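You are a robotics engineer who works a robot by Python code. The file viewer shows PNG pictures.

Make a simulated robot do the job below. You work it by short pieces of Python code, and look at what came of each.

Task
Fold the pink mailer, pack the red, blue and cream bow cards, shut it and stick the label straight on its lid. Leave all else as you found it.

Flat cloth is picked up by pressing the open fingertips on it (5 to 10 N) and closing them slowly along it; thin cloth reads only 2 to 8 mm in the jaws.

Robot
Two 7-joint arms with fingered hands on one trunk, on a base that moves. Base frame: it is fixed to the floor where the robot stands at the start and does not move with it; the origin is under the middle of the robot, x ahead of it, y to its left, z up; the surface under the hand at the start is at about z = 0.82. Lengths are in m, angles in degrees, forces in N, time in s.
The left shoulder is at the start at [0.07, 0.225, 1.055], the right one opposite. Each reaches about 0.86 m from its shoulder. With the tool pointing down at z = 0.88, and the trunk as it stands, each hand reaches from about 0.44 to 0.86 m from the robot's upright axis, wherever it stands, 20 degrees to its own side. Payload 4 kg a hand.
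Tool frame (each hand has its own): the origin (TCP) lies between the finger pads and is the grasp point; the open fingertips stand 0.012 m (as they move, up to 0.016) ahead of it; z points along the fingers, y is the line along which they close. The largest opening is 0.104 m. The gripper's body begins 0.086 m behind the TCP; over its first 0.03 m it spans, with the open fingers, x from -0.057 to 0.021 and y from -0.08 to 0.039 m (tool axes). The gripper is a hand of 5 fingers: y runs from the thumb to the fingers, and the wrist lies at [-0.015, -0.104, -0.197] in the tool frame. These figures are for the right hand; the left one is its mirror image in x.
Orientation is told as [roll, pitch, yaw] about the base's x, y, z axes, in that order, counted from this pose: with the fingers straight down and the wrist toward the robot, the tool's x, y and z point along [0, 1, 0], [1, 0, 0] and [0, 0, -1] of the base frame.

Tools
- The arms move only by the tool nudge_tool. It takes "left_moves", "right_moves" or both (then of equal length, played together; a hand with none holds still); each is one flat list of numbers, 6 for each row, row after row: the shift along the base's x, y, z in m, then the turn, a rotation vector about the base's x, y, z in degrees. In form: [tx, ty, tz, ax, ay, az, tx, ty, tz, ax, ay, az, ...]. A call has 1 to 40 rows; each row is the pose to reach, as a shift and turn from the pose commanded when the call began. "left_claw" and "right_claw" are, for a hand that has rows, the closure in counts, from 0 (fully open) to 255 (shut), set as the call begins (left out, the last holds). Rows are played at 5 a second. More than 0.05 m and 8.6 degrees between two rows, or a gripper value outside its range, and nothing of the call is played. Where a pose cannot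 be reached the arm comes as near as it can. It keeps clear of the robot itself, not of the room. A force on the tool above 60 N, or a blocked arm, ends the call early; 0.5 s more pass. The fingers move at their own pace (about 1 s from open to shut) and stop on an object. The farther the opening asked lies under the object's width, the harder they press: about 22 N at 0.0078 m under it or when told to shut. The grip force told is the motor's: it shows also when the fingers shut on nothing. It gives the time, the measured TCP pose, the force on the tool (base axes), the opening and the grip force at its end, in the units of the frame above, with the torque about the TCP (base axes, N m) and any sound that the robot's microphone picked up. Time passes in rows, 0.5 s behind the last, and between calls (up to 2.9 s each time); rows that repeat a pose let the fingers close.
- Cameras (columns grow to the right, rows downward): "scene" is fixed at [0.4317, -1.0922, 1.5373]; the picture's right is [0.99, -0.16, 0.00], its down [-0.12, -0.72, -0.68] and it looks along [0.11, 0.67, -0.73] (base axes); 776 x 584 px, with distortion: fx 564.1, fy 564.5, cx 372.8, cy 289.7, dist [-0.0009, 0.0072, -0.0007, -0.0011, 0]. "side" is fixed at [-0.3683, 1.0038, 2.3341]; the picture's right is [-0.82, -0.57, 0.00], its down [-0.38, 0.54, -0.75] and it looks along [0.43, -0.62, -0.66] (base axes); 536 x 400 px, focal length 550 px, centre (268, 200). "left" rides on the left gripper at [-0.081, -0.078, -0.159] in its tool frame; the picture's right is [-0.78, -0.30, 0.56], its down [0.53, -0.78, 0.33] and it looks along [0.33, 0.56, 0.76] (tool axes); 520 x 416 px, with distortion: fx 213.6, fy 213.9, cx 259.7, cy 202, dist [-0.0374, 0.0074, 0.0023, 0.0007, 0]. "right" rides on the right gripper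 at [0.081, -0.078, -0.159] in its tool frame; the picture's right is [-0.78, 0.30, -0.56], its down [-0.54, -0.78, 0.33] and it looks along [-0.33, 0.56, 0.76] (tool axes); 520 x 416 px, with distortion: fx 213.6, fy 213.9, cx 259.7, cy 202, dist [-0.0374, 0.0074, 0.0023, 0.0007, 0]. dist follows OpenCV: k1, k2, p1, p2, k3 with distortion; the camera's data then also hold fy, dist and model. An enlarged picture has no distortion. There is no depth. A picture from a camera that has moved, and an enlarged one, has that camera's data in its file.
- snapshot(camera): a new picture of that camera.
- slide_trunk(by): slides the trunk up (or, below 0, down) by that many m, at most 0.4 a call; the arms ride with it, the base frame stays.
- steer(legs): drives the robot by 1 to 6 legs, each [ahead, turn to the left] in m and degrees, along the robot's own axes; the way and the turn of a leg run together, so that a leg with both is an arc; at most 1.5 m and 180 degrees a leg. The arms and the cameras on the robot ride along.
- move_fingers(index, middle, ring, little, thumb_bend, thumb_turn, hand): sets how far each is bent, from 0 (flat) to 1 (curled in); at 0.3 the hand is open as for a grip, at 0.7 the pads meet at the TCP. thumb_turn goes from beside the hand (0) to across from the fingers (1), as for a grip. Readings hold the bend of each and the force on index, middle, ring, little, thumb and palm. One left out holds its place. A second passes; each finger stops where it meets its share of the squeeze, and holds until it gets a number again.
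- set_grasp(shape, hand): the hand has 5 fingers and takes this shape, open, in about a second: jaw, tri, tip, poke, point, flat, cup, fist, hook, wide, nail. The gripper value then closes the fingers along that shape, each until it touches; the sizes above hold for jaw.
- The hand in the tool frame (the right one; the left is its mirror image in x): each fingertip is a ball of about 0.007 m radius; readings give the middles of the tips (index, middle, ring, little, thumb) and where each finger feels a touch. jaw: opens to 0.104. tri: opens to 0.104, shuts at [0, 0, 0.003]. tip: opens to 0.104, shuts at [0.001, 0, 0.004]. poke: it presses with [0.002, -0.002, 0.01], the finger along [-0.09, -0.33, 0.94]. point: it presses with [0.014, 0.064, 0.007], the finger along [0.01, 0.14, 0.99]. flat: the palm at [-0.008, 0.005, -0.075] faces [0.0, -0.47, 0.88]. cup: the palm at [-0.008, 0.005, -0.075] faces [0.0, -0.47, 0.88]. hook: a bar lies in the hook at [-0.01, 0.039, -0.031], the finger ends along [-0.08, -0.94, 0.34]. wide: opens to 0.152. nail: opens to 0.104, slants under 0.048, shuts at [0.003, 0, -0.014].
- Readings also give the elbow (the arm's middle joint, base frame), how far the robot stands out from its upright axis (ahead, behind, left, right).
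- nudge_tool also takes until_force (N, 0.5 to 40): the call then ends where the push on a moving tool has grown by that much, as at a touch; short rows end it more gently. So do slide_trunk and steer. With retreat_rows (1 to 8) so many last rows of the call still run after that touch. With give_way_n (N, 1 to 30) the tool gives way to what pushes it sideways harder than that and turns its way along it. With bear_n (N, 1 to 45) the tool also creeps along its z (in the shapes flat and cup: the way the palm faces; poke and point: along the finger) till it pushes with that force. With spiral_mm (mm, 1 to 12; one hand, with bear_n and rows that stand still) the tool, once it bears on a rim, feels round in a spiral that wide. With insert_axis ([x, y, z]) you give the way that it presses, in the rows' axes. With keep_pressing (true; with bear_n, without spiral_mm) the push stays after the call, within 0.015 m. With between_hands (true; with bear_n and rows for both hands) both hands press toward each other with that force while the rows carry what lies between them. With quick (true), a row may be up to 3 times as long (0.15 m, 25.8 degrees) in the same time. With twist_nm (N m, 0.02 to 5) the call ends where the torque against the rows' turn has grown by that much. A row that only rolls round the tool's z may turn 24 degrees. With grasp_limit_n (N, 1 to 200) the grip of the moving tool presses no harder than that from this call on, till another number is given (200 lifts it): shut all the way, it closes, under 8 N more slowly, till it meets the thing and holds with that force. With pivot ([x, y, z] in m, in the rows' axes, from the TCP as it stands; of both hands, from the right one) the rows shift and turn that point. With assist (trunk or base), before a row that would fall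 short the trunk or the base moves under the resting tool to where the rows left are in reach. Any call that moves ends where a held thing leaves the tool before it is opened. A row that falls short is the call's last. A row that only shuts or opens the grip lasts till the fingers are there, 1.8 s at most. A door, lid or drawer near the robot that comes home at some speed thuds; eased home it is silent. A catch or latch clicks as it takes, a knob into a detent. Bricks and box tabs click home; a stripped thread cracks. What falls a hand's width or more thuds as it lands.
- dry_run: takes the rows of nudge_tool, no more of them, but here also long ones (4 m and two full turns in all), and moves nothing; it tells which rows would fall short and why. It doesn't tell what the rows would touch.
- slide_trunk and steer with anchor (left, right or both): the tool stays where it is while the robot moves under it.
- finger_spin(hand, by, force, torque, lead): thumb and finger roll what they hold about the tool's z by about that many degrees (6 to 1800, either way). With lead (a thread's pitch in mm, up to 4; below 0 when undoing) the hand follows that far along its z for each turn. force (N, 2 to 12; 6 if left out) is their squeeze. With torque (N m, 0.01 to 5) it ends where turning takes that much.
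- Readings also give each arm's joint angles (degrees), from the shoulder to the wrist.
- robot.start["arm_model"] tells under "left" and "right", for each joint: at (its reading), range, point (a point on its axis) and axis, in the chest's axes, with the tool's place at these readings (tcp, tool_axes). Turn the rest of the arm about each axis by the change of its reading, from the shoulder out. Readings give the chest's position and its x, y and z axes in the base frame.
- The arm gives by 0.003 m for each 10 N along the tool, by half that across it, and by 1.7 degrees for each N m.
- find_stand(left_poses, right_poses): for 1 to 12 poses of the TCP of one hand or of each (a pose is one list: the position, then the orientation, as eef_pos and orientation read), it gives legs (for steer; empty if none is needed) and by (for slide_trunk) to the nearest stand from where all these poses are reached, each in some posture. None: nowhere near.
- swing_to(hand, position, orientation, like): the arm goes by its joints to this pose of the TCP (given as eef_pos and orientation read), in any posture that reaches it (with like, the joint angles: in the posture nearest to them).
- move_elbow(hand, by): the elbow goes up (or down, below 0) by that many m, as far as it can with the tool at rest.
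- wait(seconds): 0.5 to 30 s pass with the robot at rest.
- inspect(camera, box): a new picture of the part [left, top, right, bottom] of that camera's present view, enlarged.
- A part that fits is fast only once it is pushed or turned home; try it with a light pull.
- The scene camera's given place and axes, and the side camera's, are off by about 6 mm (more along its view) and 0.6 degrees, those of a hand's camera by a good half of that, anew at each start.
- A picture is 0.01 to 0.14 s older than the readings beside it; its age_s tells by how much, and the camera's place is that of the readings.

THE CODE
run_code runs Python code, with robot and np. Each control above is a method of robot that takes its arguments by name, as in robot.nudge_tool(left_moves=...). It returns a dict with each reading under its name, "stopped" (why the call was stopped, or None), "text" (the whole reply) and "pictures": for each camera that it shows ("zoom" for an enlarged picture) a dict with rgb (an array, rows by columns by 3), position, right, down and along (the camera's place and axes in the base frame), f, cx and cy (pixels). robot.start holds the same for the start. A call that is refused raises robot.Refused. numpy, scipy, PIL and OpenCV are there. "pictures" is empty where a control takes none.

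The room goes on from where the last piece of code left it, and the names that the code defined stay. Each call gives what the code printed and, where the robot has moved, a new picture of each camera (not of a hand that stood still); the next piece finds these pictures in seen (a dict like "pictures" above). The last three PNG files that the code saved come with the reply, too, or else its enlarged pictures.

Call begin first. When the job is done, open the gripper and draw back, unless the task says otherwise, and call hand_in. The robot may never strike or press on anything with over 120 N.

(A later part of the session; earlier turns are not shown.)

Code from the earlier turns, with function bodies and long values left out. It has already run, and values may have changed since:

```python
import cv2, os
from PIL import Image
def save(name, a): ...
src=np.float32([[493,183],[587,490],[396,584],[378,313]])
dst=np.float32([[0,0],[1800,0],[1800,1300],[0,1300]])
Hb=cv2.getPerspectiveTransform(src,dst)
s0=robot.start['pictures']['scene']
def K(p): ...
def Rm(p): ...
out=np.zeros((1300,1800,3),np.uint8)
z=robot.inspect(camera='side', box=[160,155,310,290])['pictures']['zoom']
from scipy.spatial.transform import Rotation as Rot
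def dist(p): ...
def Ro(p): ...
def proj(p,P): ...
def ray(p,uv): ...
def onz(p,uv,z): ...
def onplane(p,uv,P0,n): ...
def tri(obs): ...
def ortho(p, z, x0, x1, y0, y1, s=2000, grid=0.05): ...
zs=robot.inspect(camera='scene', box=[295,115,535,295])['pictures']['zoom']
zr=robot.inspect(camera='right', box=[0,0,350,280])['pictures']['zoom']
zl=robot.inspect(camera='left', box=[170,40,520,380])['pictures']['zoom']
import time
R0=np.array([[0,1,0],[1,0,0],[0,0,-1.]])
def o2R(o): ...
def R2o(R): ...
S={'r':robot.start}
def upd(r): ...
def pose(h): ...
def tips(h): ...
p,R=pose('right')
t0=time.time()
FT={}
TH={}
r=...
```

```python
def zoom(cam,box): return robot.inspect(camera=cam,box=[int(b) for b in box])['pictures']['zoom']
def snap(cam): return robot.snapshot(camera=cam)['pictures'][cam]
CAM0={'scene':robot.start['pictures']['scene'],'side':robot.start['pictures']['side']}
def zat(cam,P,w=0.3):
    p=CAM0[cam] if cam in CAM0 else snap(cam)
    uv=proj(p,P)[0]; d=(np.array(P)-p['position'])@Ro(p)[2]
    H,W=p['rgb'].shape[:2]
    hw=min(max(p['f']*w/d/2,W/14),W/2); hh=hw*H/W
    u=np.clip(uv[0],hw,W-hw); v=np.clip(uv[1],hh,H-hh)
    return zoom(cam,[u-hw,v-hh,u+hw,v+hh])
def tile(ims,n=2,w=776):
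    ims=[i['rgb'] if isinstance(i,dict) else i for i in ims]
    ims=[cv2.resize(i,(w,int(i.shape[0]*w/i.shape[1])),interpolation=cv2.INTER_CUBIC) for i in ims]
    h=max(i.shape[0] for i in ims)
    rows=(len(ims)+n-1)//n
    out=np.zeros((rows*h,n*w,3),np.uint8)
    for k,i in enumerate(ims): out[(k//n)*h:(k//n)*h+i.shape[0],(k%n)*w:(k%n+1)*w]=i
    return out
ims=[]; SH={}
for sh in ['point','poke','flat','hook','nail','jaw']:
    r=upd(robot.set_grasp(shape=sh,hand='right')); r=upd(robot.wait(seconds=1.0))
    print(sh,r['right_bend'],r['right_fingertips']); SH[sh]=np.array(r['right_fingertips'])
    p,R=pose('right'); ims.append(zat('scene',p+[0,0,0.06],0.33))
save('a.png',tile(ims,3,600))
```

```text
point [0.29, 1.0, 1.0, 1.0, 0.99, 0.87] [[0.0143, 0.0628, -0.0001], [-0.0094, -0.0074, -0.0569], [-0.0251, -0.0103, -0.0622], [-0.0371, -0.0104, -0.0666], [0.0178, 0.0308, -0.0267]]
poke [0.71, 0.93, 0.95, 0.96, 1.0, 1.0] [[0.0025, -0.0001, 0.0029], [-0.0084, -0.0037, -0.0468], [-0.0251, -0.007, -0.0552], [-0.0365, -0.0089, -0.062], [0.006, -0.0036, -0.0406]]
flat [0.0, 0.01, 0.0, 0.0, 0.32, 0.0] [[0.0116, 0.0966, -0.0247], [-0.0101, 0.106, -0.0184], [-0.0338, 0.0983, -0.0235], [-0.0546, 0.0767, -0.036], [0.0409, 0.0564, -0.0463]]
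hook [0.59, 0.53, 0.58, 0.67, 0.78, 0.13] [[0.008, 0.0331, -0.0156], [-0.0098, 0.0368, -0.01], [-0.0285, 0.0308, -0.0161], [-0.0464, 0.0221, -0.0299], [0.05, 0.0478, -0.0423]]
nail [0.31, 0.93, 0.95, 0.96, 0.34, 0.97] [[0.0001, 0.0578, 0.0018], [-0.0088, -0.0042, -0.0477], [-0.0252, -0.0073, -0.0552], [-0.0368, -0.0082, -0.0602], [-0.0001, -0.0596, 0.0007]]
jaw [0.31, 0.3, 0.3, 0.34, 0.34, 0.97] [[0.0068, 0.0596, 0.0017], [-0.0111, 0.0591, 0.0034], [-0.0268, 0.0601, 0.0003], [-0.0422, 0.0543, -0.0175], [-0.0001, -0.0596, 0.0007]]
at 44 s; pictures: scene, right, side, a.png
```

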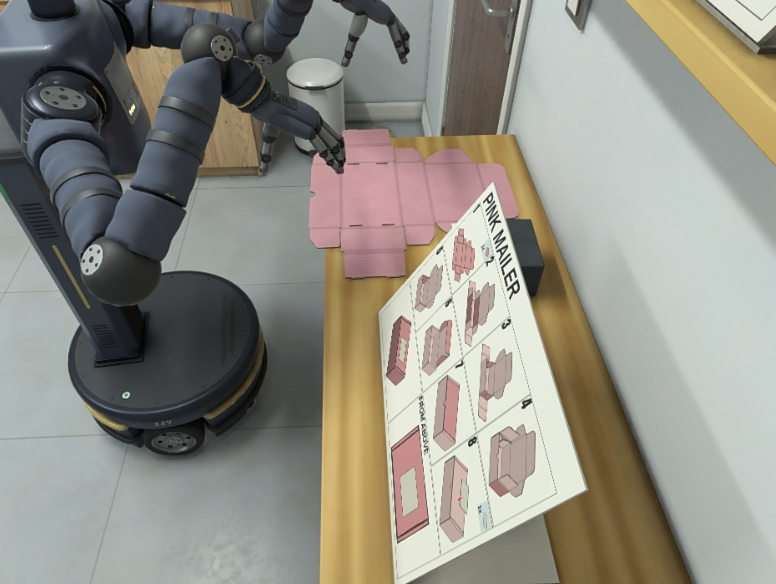

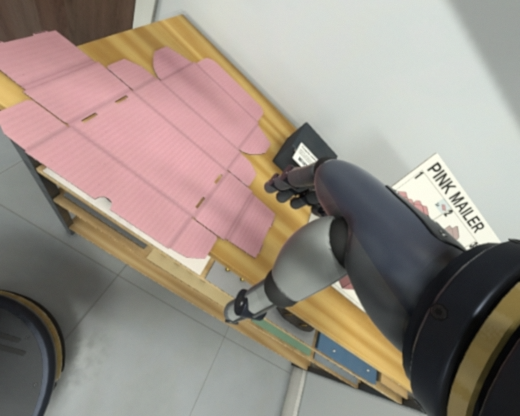

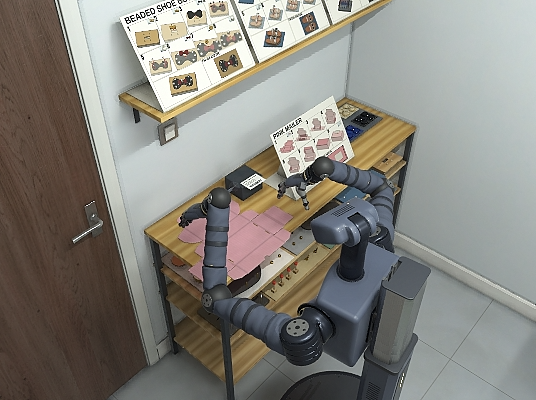

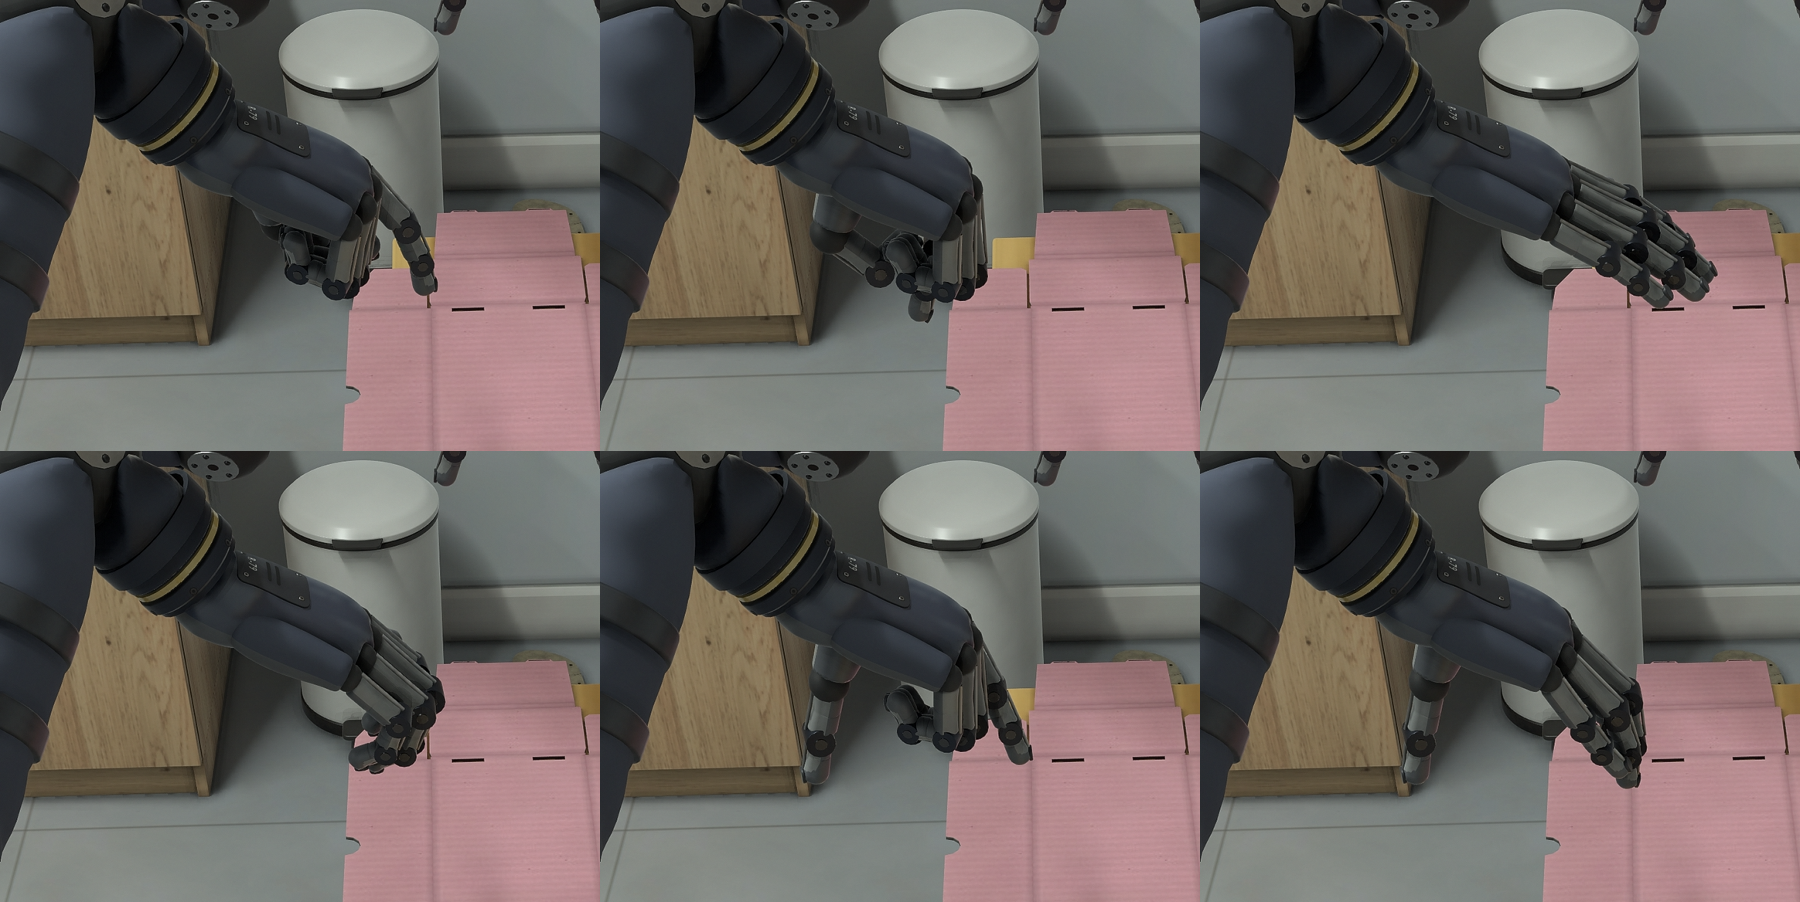

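```python
from scipy.optimize import least_squares
from scipy.spatial.transform import Slerp
np.set_printoptions(precision=4,suppress=True,linewidth=160)
AM=robot.start['arm_model']
print(AM['right']['tool_axes'],AM['left']['tool_axes'])
def chest():
    r=S['r']; return np.array(r['chest position'],float),np.array(r['chest axes'],float).T
def rodr(a,t):
    x,y,z=a; c=np.cos(t); s=np.sin(t); C=1-c
    return np.array([[c+x*x*C,x*y*C-z*s,x*z*C+y*s],[y*x*C+z*s,c+y*y*C,y*z*C-x*s],[z*x*C-y*s,z*y*C+x*s,c+z*z*C]])
_M={h:(np.array(AM[h]['at']),np.array(AM[h]['point']),np.array([np.array(a)/np.linalg.norm(a) for a in AM[h]['axis']]),np.array(AM[h]['tcp']),np.array(AM[h]['tool_axes']).T,np.array(AM[h]['range'])) for h in('left','right')}
def fk(h,q,ch=None):
    at,pt,ax,tcp,TA,rg=_M[h]; cp,cR=ch or chest()
    R=np.eye(3); t=np.zeros(3); J=[]
    for i in range(7):
        J.append(cp+cR@(R@pt[i]+t))
        Ri=rodr(ax[i],np.radians(q[i]-at[i])); t=R@(pt[i]-Ri@pt[i])+t; R=R@Ri
    return cp+cR@(R@tcp+t), cR@R@TA, np.array(J)
def ik(h,p,R,q0=None,ch=None,wm=0.002):
    rg=_M[h][5]; q0=np.array(S['r'][h+'_joint angles'] if q0 is None else q0,float)
    q0=np.clip(q0,rg[:,0]+1,rg[:,1]-1); mid=rg.mean(1); half=(rg[:,1]-rg[:,0])/2
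    def f(q):
        pp,RR,J=fk(h,q,ch)
        return np.r_[(pp-p)*10,Rot.from_matrix(RR@R.T).as_rotvec()*2,wm*5*((q-mid)/half)**5,(q-q0)*2e-5]
    s=least_squares(f,q0,bounds=(rg[:,0],rg[:,1]),x_scale=50,max_nfev=60)
    pp,RR,J=fk(h,s.x,ch)
    return s.x,np.linalg.norm(pp-p),np.degrees(np.linalg.norm(Rot.from_matrix(RR@R.T).as_rotvec())),J
def ikp(h,p,R,q0=None,ch=None):
    q,e,a,J=ik(h,np.array(p),R,q0,ch); rg=_M[h][5]
    print(h,'q',q.round(0),'err %.4f %.1f'%(e,a),'margin %.0f'%np.minimum(q-rg[:,0],rg[:,1]-q).min(),'elbow',J[3].round(2),'wrist',J[5].round(2)); return q
CMD={}
def sync(h=None):
    for k in ([h] if h else ['left','right']): CMD[k]=pose(k)
sync()
def brief(r,hs=('left','right')):
    if r.get('stopped'): print('STOPPED:',r['stopped'])
    for l in r['text'].split('\n'):
        if any(w in l.lower() for w in ('sound','click','thud','short','heard','crack','bump')): print('  >>',l)
    for h in hs:
        print(' ',h,np.array(r[h+'_eef_pos']),r[h+'_orientation'],'F',r.get(h+'_mean force',r[h+'_wrist_force']),'ff',r[h+'_finger forces'],'op',r[h+'_opening'],'q',np.round(r[h+'_joint angles']).astype(int).tolist())
def interp(a,b,n):
    sl=Slerp([0,1],Rot.from_matrix([a[1],b[1]]))
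    return [(a[0]+(b[0]-a[0])*(k/n),sl(k/n).as_matrix()) for k in range(1,n+1)]
def nsteps(a,b,ds,da):
    return max(1,int(np.ceil(np.linalg.norm(b[0]-a[0])/ds-1e-6)),int(np.ceil(np.degrees(Rot.from_matrix(b[1]@a[1].T).magnitude())/da-1e-6)))
def rows_of(h,L):
    p0,Rr=CMD[h]; out=[]
    for p,R in L: out+=list(p-p0)+list(Rot.from_matrix(R@Rr.T).as_rotvec(degrees=True))
    return [float(x) for x in out]
def run(W,ds=0.025,da=6,quiet=False,hold=0,dry=False,**kw):
    # W: {hand:[(p,R),...]} equal numbers of waypoints
    hs=list(W); n=len(W[hs[0]]); cur={h:CMD[h] for h in hs}; L={h:[] for h in hs}
    for k in range(n):
        nx={h:(np.array(W[h][k][0],float),cur[h][1] if W[h][k][1] is None else W[h][k][1]) for h in hs}
        m=max(nsteps(cur[h],nx[h],ds,da) for h in hs)
        for h in hs: L[h]+=interp(cur[h],nx[h],m); cur[h]=nx[h]
    for h in hs: L[h]+=[L[h][-1]]*hold
    N=len(L[hs[0]])
    if dry:
        idx=np.unique(np.linspace(0,N-1,min(N,40)).round().astype(int))
        r=robot.dry_run(**{h+'_moves':rows_of(h,[L[h][i] for i in idx]) for h in hs}); print(r['text'][:900]); return r
    for i in range(0,N,40):
        r=upd(robot.nudge_tool(**{h+'_moves':rows_of(h,L[h][i:i+40]) for h in hs},**kw))
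        for h in hs:
            tgt=L[h][min(i+39,N-1)]; me=pose(h)
            off=np.linalg.norm(me[0]-tgt[0]); ang=np.degrees(Rot.from_matrix(me[1]@tgt[1].T).magnitude())
            if r['stopped'] or 'bear_n' in kw or 'give_way_n' in kw: CMD[h]=me
            else:
                CMD[h]=tgt
                if off>0.003 or ang>1.5: print('  off',h,round(off,4),round(ang,1))
        if r['stopped']: break
    if not quiet or r['stopped']: brief(r,hs)
    return r
def go(h,p,R=None,**kw): return run({h:[(p,R)]},**kw)
def rel(h,d,**kw): return go(h,CMD[h][0]+np.array(d,float),None,**kw)
for h in ('left','right'):
    p,R,J=fk(h,S['r'][h+'_joint angles']); print(p,R2o(R),J[3],J[5],J[6])
sc,sd=CAM0['scene'],CAM0['side']
print('board TL',tri([(sc,(493,183)),(sd,(269,135))]))
print('board TR',tri([(sc,(587,490)),(sd,(332.5,96))]))
print('board BL',onz(sc,(378,313),0.825),'BR',onz(sd,(354,158),0.825))
print('table far left',onz(sc,(514,135),0.82),onz(sd,(144,231),0.82),'far right',onz(sd,(345,97),0.82),'near right',onz(sd,(416,127),0.82))
print('wall',onz(sc,(693,583),0.82), 'front',onz(sc,(321,583),0.82))
z1=zoom('side',[205,150,295,217]); z2=zoom('right',[250,100,370,196]); z3=zoom('side',[0,0,536,400])
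save('a.png',tile([z1,z2],2))
```

```text
[[0.001, 1.0, 0.0003], [1.0, -0.001, -0.0003], [-0.0003, 0.0003, -1.0]] [[-0.0001, 1.0, -0.0002], [1.0, 0.0001, 0.0002], [0.0002, -0.0002, -1.0]]
[0.6099 0.0103 1.0155] [0.0752 0.0306 0.0261] [0.3914 0.2009 0.9837] [0.5057 0.025  1.2128] [0.5387 0.0251 1.1689]
[ 0.4371 -0.3036  1.0009] [ 0.0055 -0.0253 -0.015 ] [ 0.1919 -0.53    1.0192] [ 0.3326 -0.3187  1.1981] [ 0.3657 -0.3187  1.1542]
board TL (array([ 0.689 , -0.506 ,  1.0817]), array([0.0029, 0.0029]))
board TR (array([ 0.6374, -0.9248,  1.0778]), array([0.0038, 0.0038]))
board BL [[ 0.5398 -0.4878  0.825 ]] BR [[ 0.475  -0.8849  0.825 ]]
table far left [[0.9479 0.0067 0.82  ]] [[0.9258 0.0114 0.82  ]] far right [[ 0.7781 -1.3475  0.82  ]] near right [[ 0.3489 -1.2955  0.82  ]]
wall [[ 0.8349 -0.9548  0.82  ]] front [[ 0.4046 -0.884   0.82  ]]
at 46 s; pictures: a.png
```

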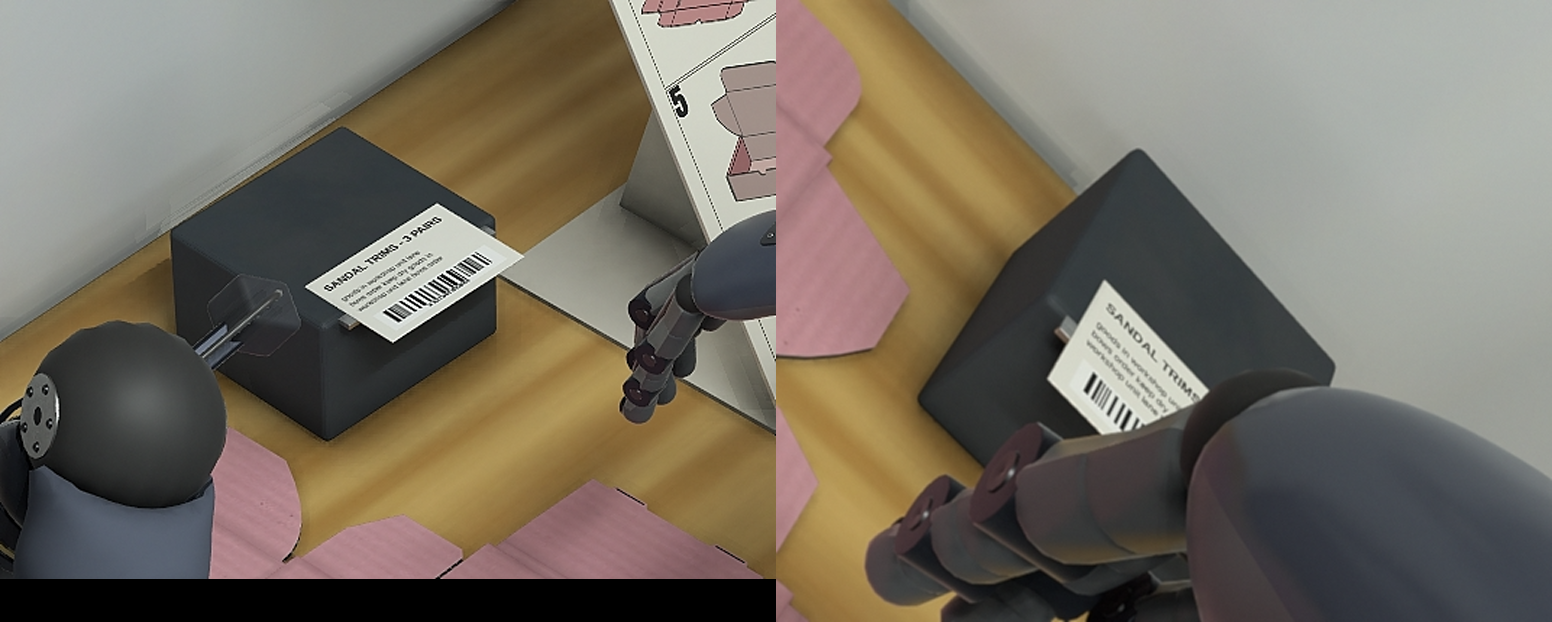

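```python
TH0=np.radians(-6.3)
nW=np.array([np.cos(TH0),np.sin(TH0),0])
b=onplane(sd,(120,97),[0.94,0.007,0.82],nW)[0]; print('shelf back-left',b,'front-left',onz(sd,(160,119),b[2]), 'scene front edge',onz(sc,(700,108),b[2]))
print('door handle',onplane(sd,(88,232),[0.90,0.007,0.82],nW))
MF=dict(o=np.array([0.575,-0.166]),th=-6.3,z=0.82)
def Rz(d): return rodr([0,0,1],np.radians(d))
def m(u,v,h): return np.r_[MF['o'],MF['z']]+Rz(MF['th'])@np.array([u,v,h])
def mi(P): return (np.asarray(P)-np.r_[MF['o'],MF['z']])@Rz(MF['th'])
def mo(roll=0,pitch=0,yaw=0): return o2R([roll,pitch,yaw+MF['th']])
def mir(h,t): 
    t=np.array(t,float); 
    return t*np.array([-1,1,1]) if h=='left' else t
def at(h,t,P,R): return (np.array(P)-R@mir(h,t),R)   # tool point t (right-hand figures) at P
IDX0=[0.0116,0.0966,-0.0247]; MID0=[-0.0101,0.106,-0.0184]
cp,cR=chest()
for dz in (0,0.1,0.2):
    ch=(cp+[0,0,dz],cR); print('dz',dz)
    ikp('right',m(0.015,-0.04,0.01),mo(0,0,15),ch=ch)
    ikp('left',*at('left',MID0,m(-0.11,0.06,-0.02),mo(0,-10,0)),ch=ch)
    ikp('left',*at('left',MID0,m(-0.04,0.06,0.05),mo(0,0,0)),ch=ch)
    ikp('left',*at('left',IDX0,m(0.11,0.13+0.09,-0.015),mo(0,-25,-90)),ch=ch)
    ikp('right',m(0.0,0.13-0.107,0.03),mo(0,0,90),ch=ch)
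    ikp('left',m(0.0,0.13+0.107,0.03),mo(0,0,-90),ch=ch)
```

```text
shelf back-left [ 0.9379 -0.0122  1.4068] front-left [[0.7383 0.0096 1.4068]] scene front edge [[ 0.6163 -0.8845  1.4068]]
door handle [[0.9263 0.2452 1.0012]]
dz 0
right q [ 62.  48. -58. 106.  50. -77.  42.] err 0.0000 0.0 margin 38 elbow [ 0.28 -0.46  0.95] wrist [ 0.48 -0.24  1.03]
left q [  16.   -7.  -64.  121.  -29. -105.   45.] err 0.0000 0.0 margin 10 elbow [0.17 0.17 0.74] wrist [ 0.24 -0.06  0.94]
left q [ 91.   4. -92. 110.  54. -94.  99.] err 0.0001 0.0 margin 21 elbow [0.4  0.23 1.06] wrist [ 0.33 -0.07  1.05]
left q [  74.    8.  -59.    7.  120.  -80. -107.] err 0.0348 11.1 margin 5 elbow [0.39 0.26 0.97] wrist [0.69 0.28 0.9 ]
right q [ 73.  39. -65.  81. 101. -76. -46.] err 0.0000 0.0 margin 39 elbow [ 0.33 -0.42  0.99] wrist [ 0.58 -0.25  1.05]
left q [ 71.  21. -55.  65.  93. -88. -57.] err 0.0000 0.0 margin 27 elbow [0.37 0.33 0.97] wrist [0.63 0.17 1.05]
dz 0.1
right q [ 52.  47. -61. 102.  41. -65.  43.] err 0.0000 0.0 margin 42 elbow [ 0.26 -0.45  1.02] wrist [ 0.48 -0.24  1.03]
left q [ 13.   2. -69. 111. -29. -91.  58.] err 0.0000 0.0 margin 24 elbow [0.15 0.22 0.83] wrist [ 0.24 -0.06  0.94]
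left q [  82.    3. -102.  107.   42.  -88.  103.] err 0.0000 0.0 margin 26 elbow [0.4  0.23 1.1 ] wrist [ 0.33 -0.07  1.05]
left q [  66.    8.  -67.    7.  129.  -71. -114.] err 0.0500 15.3 margin 5 elbow [0.37 0.25 1.03] wrist [0.66 0.28 0.91]
right q [ 62.  37. -63.  78.  95. -70. -53.] err 0.0000 0.0 margin 45 elbow [ 0.32 -0.41  1.03] wrist [ 0.58 -0.25  1.05]
left q [ 65.  21. -61.  61.  94. -78. -65.] err 0.0000 0.0 margin 37 elbow [0.36 0.33 1.03] wrist [0.63 0.17 1.05]
dz 0.2
right q [ 39.  41. -58.  92.  31. -56.  41.] err 0.0000 0.0 margin 52 elbow [ 0.24 -0.43  1.06] wrist [ 0.48 -0.24  1.03]
left q [ 14.   5. -75.  96. -30. -78.  72.] err 0.0000 0.0 margin 28 elbow [0.15 0.24 0.94] wrist [ 0.24 -0.06  0.94]
left q [ 56.   5. -94.  98.  18. -88.  89.] err 0.0000 0.0 margin 27 elbow [0.34 0.24 1.07] wrist [ 0.33 -0.07  1.05]
left q [  59.    7.  -69.    7.  132.  -61. -122.] err 0.0738 20.9 margin 5 elbow [0.36 0.24 1.09] wrist [0.63 0.26 0.94]
right q [ 54.  33. -64.  68.  93. -63. -63.] err 0.0000 0.0 margin 52 elbow [ 0.31 -0.39  1.09] wrist [ 0.58 -0.25  1.05]
left q [ 56.  15. -55.  50.  86. -75. -77.] err 0.0000 0.0 margin 38 elbow [0.34 0.29 1.08] wrist [0.63 0.17 1.05]
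at 46 s; pictures: none, as the robot has not moved
```

```python
r=upd(robot.slide_trunk(by=0.1)); sync(); brief(r)
VIEWS=[]
def grab(h):
    upd(robot.wait(seconds=0.5)); p=snap(h); VIEWS.append((h,p,pose(h))); return p
grab('right'); grab('left')
run({'left':[([0.50,0.14,1.0],o2R([0,0,-10]))]}); grab('left')
for P,o in [([0.50,-0.30,0.93],[0,0,0]),([0.58,-0.28,0.95],[0,0,45]),([0.60,-0.24,0.97],[0,0,85]),([0.55,-0.22,1.02],[10,15,20]),([0.48,-0.30,1.0],[0,0,0])]:
    go('right',P,o2R(o),quiet=True); grab('right')
for P,o in [([0.50,-0.02,0.93],[0,0,0]),([0.58,-0.03,0.95],[0,0,-45]),([0.60,-0.03,0.97],[0,0,-85]),([0.55,-0.05,1.0],[-10,10,-20]),([0.50,0.14,1.0],[0,0,-10])]:
    go('left',P,o2R(o),quiet=True); grab('left')
brief(S['r'])
save('a.png',tile([v[1] for v in VIEWS],4,450))
```

```text
left [0.6098 0.0106 1.1151] [0.0, -0.1, 0.0] F [0.2, 0.4, 0.7] ff [0.0, 0.0, 0.1, 0.0, 0.1, 0.0] op 0.1037 q [75, -2, -35, 83, 21, -115, 39]
  right [ 0.4382 -0.304   1.0985] [0.0, 0.0, 0.0] F [-0.6, -0.2, 1.3] ff [0.0, 0.1, 0.0, 0.1, 0.0, 0.0] op 0.0952 q [66, 69, -30, 129, 76, -102, 48]
  left [0.5013 0.138  0.9993] [0.1, 0.0, -10.1] F [-1.0, 0.7, 0.1] ff [0.0, 0.0, 0.0, 0.0, 0.0, 0.0] op 0.104 q [61, 39, -47, 124, 49, -101, 51]
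  left [0.5007 0.1421 1.0011] [0.0, 0.3, -9.9] F [0.01, -0.59, -0.32] ff [0.1, 0.0, 0.0, 0.0, 0.1, 0.1] op 0.104 q [69, 44, -56, 124, 55, -95, 56]
  right [ 0.4809 -0.2986  1.0022] [0.1, 0.1, -0.1] F [0.02, 0.16, -0.12] ff [0.0, 0.0, 0.1, 0.1, 0.1, 0.0] op 0.0952 q [60, 72, -46, 127, 63, -83, 49]
at 84 s; pictures: scene, right, left, side, a.png
```

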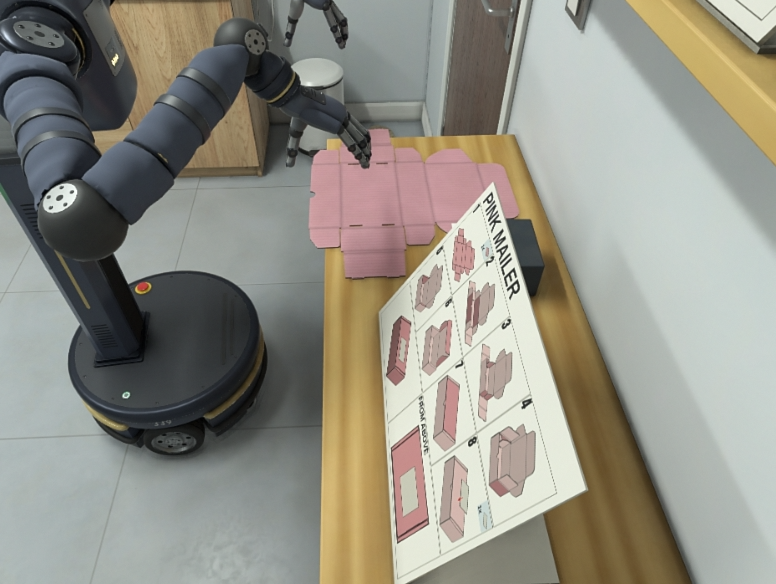

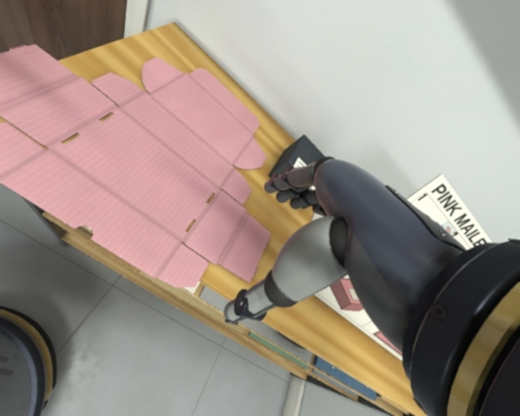

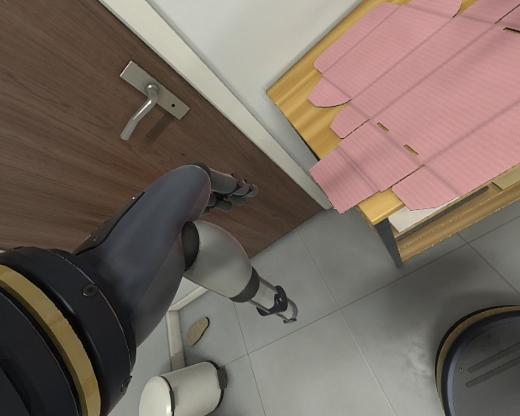

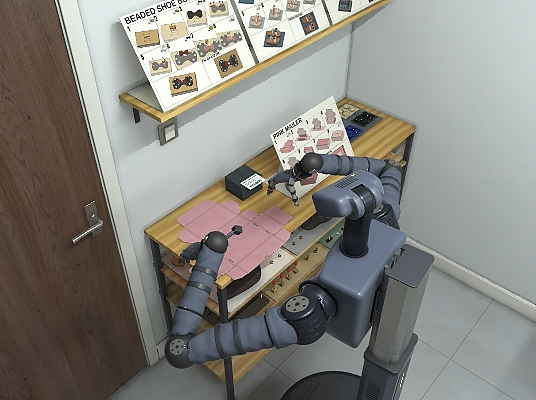

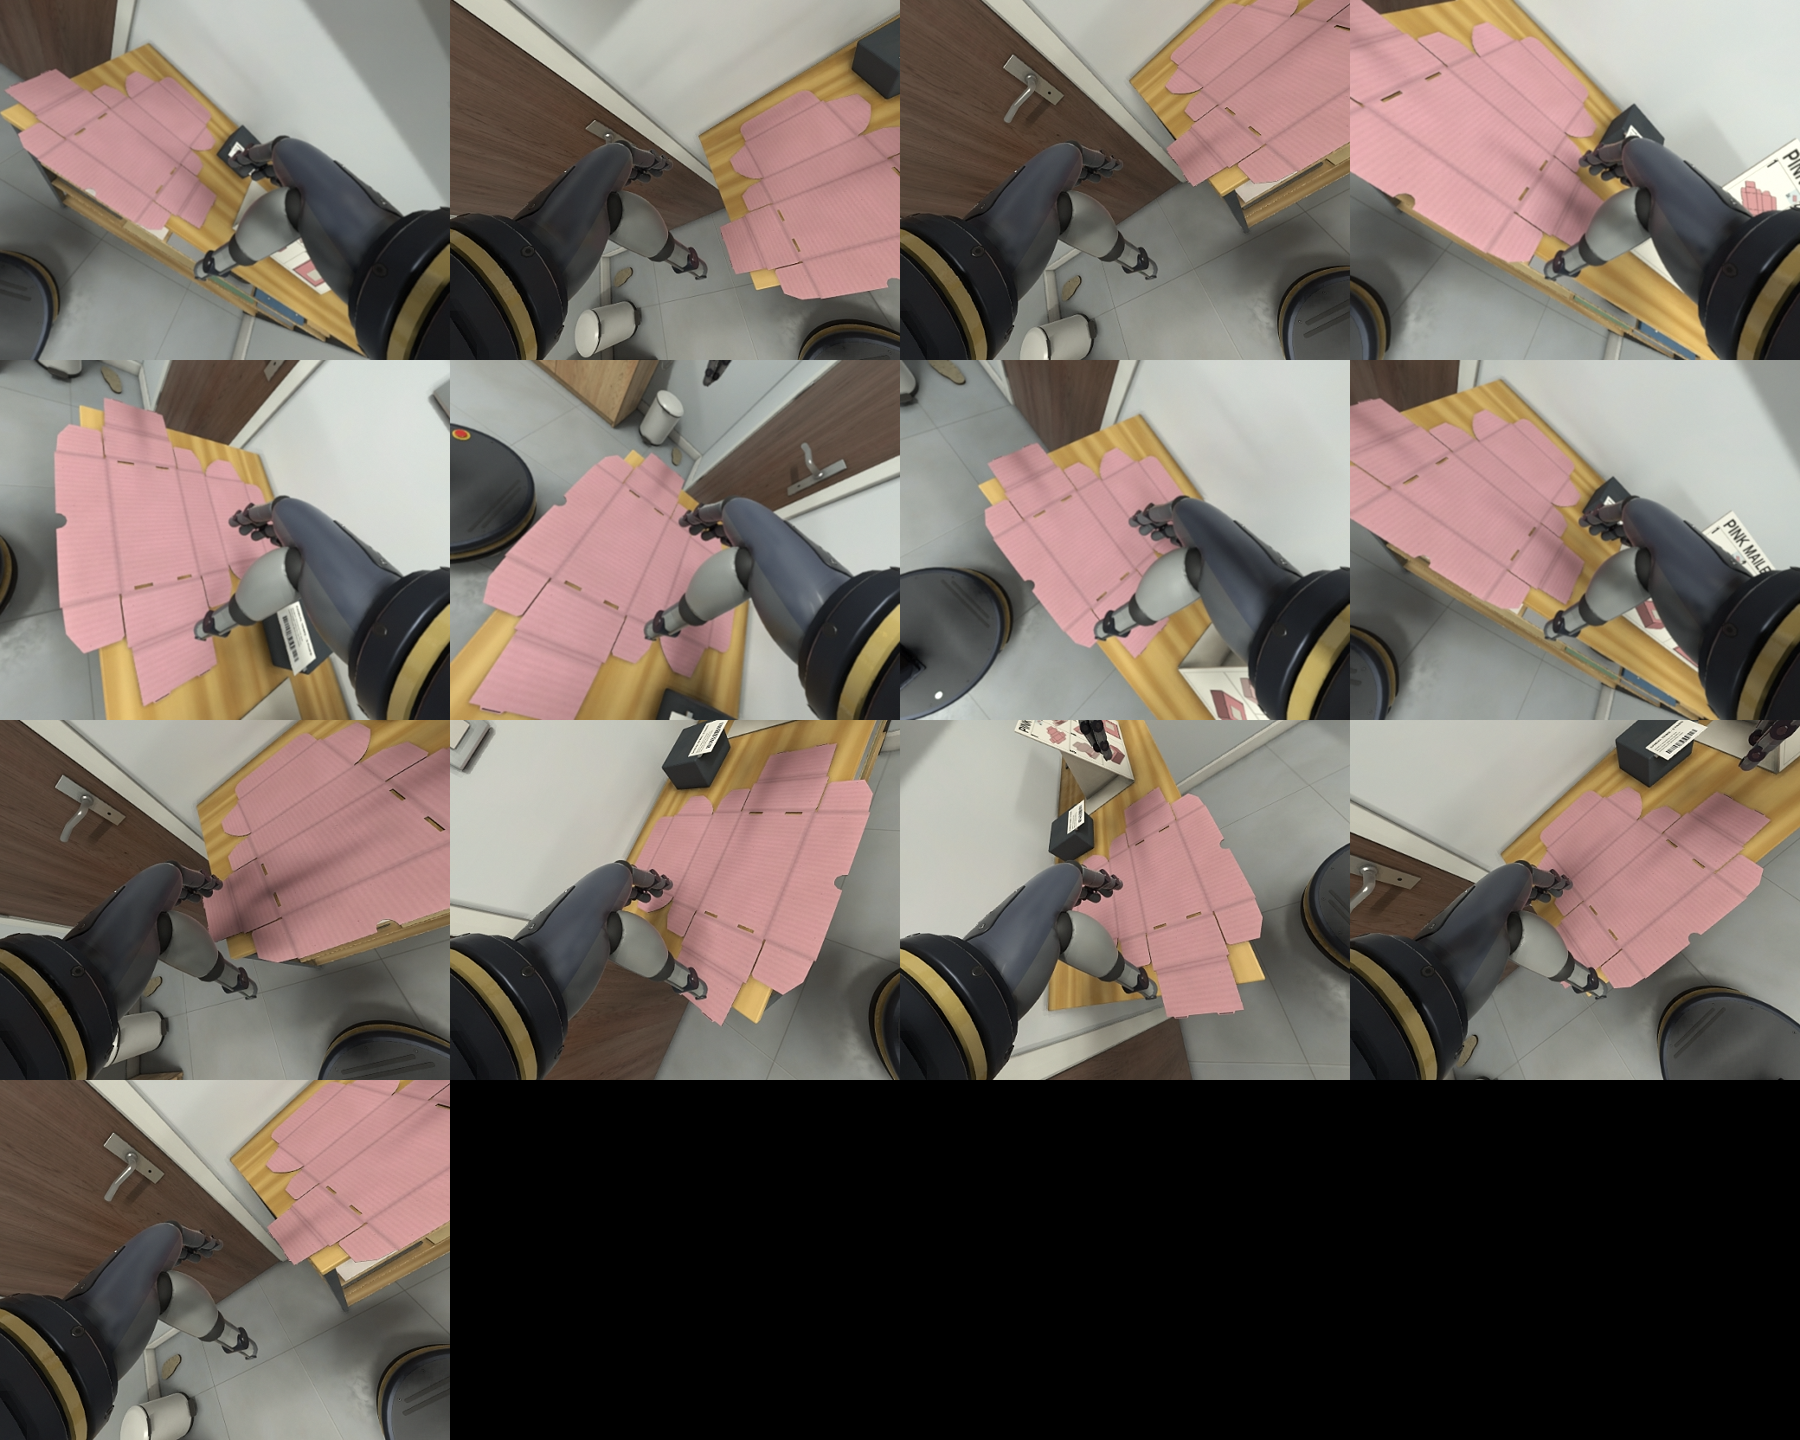

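```python
def pink(im):
    a=im.astype(np.float32)+1; r,g,b=a[...,0],a[...,1],a[...,2]
    return np.clip(((r-g)/(r+g)-0.04)/0.06,0,1)*np.clip(((b/g)-0.85)/0.12,0,1)*np.clip((r-70)/40,0,1)
def patch(p,c,w=0.024,s=2000,z=0.823): return ortho(p,z,c[0]-w,c[0]+w+1e-6,c[1]-w,c[1]+w+1e-6,s,grid=0)
# features from the first top view (right camera): pixel -> metres
px=[(635,565),(620,690),(1045,610),(1033,737),(805,882),(720,52),(1068,90),(580,192),(1182,262),(535,405),(528,482),(1175,480),(1170,557),(362,490),(1328,600),(1303,812),(497,745),(1138,818),(487,832),(1130,898),(1075,425),(665,380),(350,715)]
FE=np.array([[0.90-v/2000,0.25-u/2000] for u,v in px])
zs2=zoom('scene',[295,115,535,295]); zd2=zoom('side',[165,185,305,290])
ALL=VIEWS+[('scene',zs2,None),('side',zd2,None)]
refs=[VIEWS[11][1],VIEWS[9][1],VIEWS[4][1],VIEWS[7][1],VIEWS[10][1]]
obs=[]; 
for k,c in enumerate(FE):
    best=None
    for ref in refs:
        T=pink(patch(ref,c,0.014)); L=[]
        if T.std()<0.1: continue
        for i,(h,p,_) in enumerate(ALL):
            im=patch(p,c,0.032)
            if (im.sum(2)==0).mean()>0.25: continue
            I=pink(im); M=cv2.matchTemplate(I,T,cv2.TM_CCOEFF_NORMED); _,mx,_,(a,b)=cv2.minMaxLoc(M)
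            if mx>(0.72 if k<4 else 0.93) and 0<a<M.shape[1]-1 and 0<b<M.shape[0]-1:
                P=[c[0]-(b-36)/2000,c[1]-(a-36)/2000,0.823]
                L.append((i,k,proj(p,P)[0]))
        if best is None or len(L)>len(best): best=L
    if best and len(best)>=4: obs+=best
print(len(obs),np.bincount([o[0] for o in obs]),np.bincount([o[1] for o in obs]))
def corr(p,x):
    q=dict(p); R=Ro(p); q['position']=np.array(p['position'])+x[:3]@R
    R2=Rot.from_rotvec(x[3:6]).as_matrix()@R; q['right'],q['down'],q['along']=R2; return q
cams=['left','right','scene','side']
def res(x):
    C=[corr(p,x[6*cams.index(h):6*cams.index(h)+6]) for h,p,_ in ALL]; z=x[24]; Pts=x[25:].reshape(-1,2)
    out=[]
    for i,k,uv in obs: out+=list((onz(C[i],uv,z)[0][:2]-Pts[k])/0.0008)
    pr=np.r_[[0.003]*3,[0.006]*3,[0.003]*3,[0.006]*3,[0.006]*3,[0.01]*3,[0.006]*3,[0.01]*3]
    return np.r_[out,x[:24]/pr,(Pts-FE).ravel()/0.05]
x0=np.r_[np.zeros(24),0.823,FE.ravel()]
s=least_squares(res,x0,loss='soft_l1',x_scale=0.001,max_nfev=30)
print(s.x[:24].reshape(4,6),s.x[24]); rr=res(s.x)[:2*len(obs)]*0.8; print('median mm',np.median(abs(rr)),np.percentile(abs(rr),90))
for i in range(len(ALL)):
    e=np.array([rr[2*j:2*j+2] for j,o in enumerate(obs) if o[0]==i]); print(i,ALL[i][0],np.median(e,0) if len(e) else None)
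CAL={c:s.x[6*i:6*i+6] for i,c in enumerate(cams)}
```

```text
268 [22 14 12 16 20 18 19 19 16 22 19 21 12 20 18] [14 15 12 11 12 13 10 14  9 14 14 11 11 12  9 10 12  7 13 11 14 10 10]
[[ 0.0007  0.002  -0.0022 -0.0018  0.0004  0.0039]
 [-0.0005  0.0035  0.0032 -0.0048 -0.002  -0.    ]
 [-0.0012 -0.0016  0.0028  0.0054  0.003   0.0052]
 [ 0.001  -0.0012  0.0034 -0.0021  0.0009 -0.0003]] 0.8232916739228366
median mm 0.4989930258969544 1.8164590430614358
0 right [-0.0114 -0.9823]
1 left [0.0674 0.1558]
2 left [-0.5002 -0.3017]
3 right [-0.7717 -0.8154]
4 right [ 0.5152 -0.2432]
5 right [-0.2917 -0.4064]
6 right [0.3776 0.57  ]
7 right [0.2513 1.5025]
8 left [ 0.6885 -0.3152]
9 left [0.5367 0.0208]
10 left [-0.5439 -0.0509]
11 left [-0.4775  0.802 ]
12 left [-0.0375  0.0248]
13 scene [0.0908 0.0788]
14 side [ 0.028  -0.0243]
at 87 s; pictures: 111_zoom.png, 112_zoom.png
```

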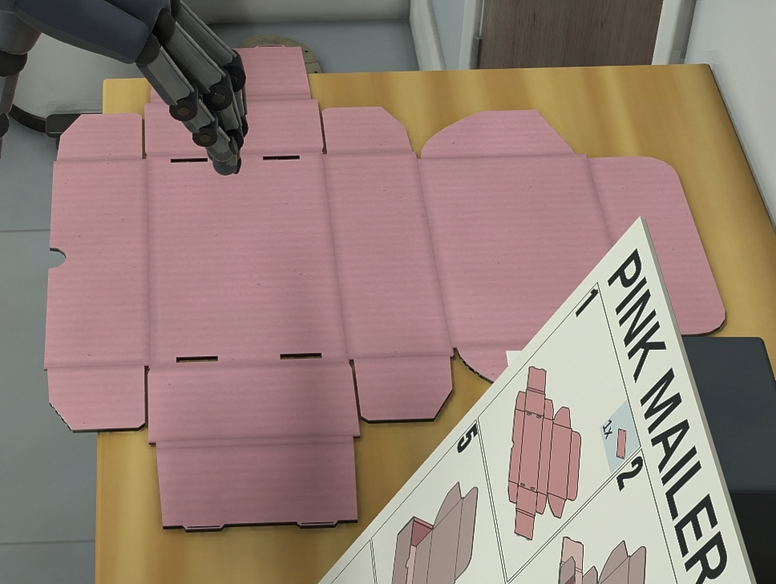

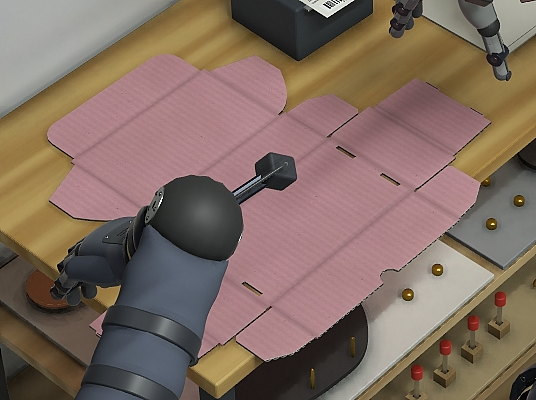

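```python
def zoom(cam,box): return corr(robot.inspect(camera=cam,box=[int(b) for b in box])['pictures']['zoom'],CAL[cam])
def snap(cam): return corr(robot.snapshot(camera=cam)['pictures'][cam],CAL[cam])
CAM0={c:corr(robot.start['pictures'][c],CAL[c]) for c in ('scene','side')}
sc,sd=CAM0['scene'],CAM0['side']
def rect(p,O,eu,ev,u0,u1,v0,v1,s=2500,grid=0.02):
    # plane O+u*eu+v*ev; picture up=+u, right=-v
    W=int((v1-v0)*s); H=int((u1-u0)*s)
    a,b=np.meshgrid(np.arange(W),np.arange(H))
    P=np.array(O)+(u1-b/s).reshape(-1,1)*np.array(eu)+(v1-a/s).reshape(-1,1)*np.array(ev)
    uv=proj(p,P).astype(np.float32).reshape(H,W,2)
    im=cv2.remap(p['rgb'],uv[...,0],uv[...,1],cv2.INTER_CUBIC)
    if grid:
        for x in np.arange(np.ceil(u0/grid)*grid,u1,grid):
            v=int(round((u1-x)*s))
            for y in np.arange(np.ceil(v0/grid)*grid,v1,grid):
                cv2.drawMarker(im,(int(round((v1-y)*s)),v),(0,255,255),cv2.MARKER_CROSS,5,1)
            cv2.putText(im,'%d'%round(x*1000),(0,v+4),0,0.42,(255,255,0),1)
        for y in np.arange(np.ceil(v0/grid)*grid,v1,grid):
            cv2.putText(im,'%d'%round(y*1000),(int(round((v1-y)*s))-14,12),0,0.42,(255,255,0),1)
    return im
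def top(p,h,u0=-0.14,u1=0.32,v0=-0.27,v1=0.27,s=2500,grid=0.02):
    R=Rz(MF['th']); return rect(p,m(0,0,h),R[:,0],R[:,1],u0,u1,v0,v1,s,grid)
Pts=s.x[25:].reshape(-1,2)
print(Pts[:5])
ims=[top(corr(p,CAL[h]),0.0033,grid=0) for h,p,_ in ALL]
st=np.array(ims).astype(np.float32); 
sel=[13,14,4,9,11,7,3,8]
med=np.median(st[sel],0)
im=top(corr(zs2,CAL['scene']),0.0033)
save('a.png',im); save('b.png',top(corr(VIEWS[9][1],CAL['left']),0.0033))
```

```text
[[ 0.6162 -0.0678]
 [ 0.555  -0.0636]
 [ 0.5939 -0.2738]
 [ 0.5309 -0.2682]
 [ 0.4581 -0.154 ]]
at 87 s; pictures: a.png, b.png
```

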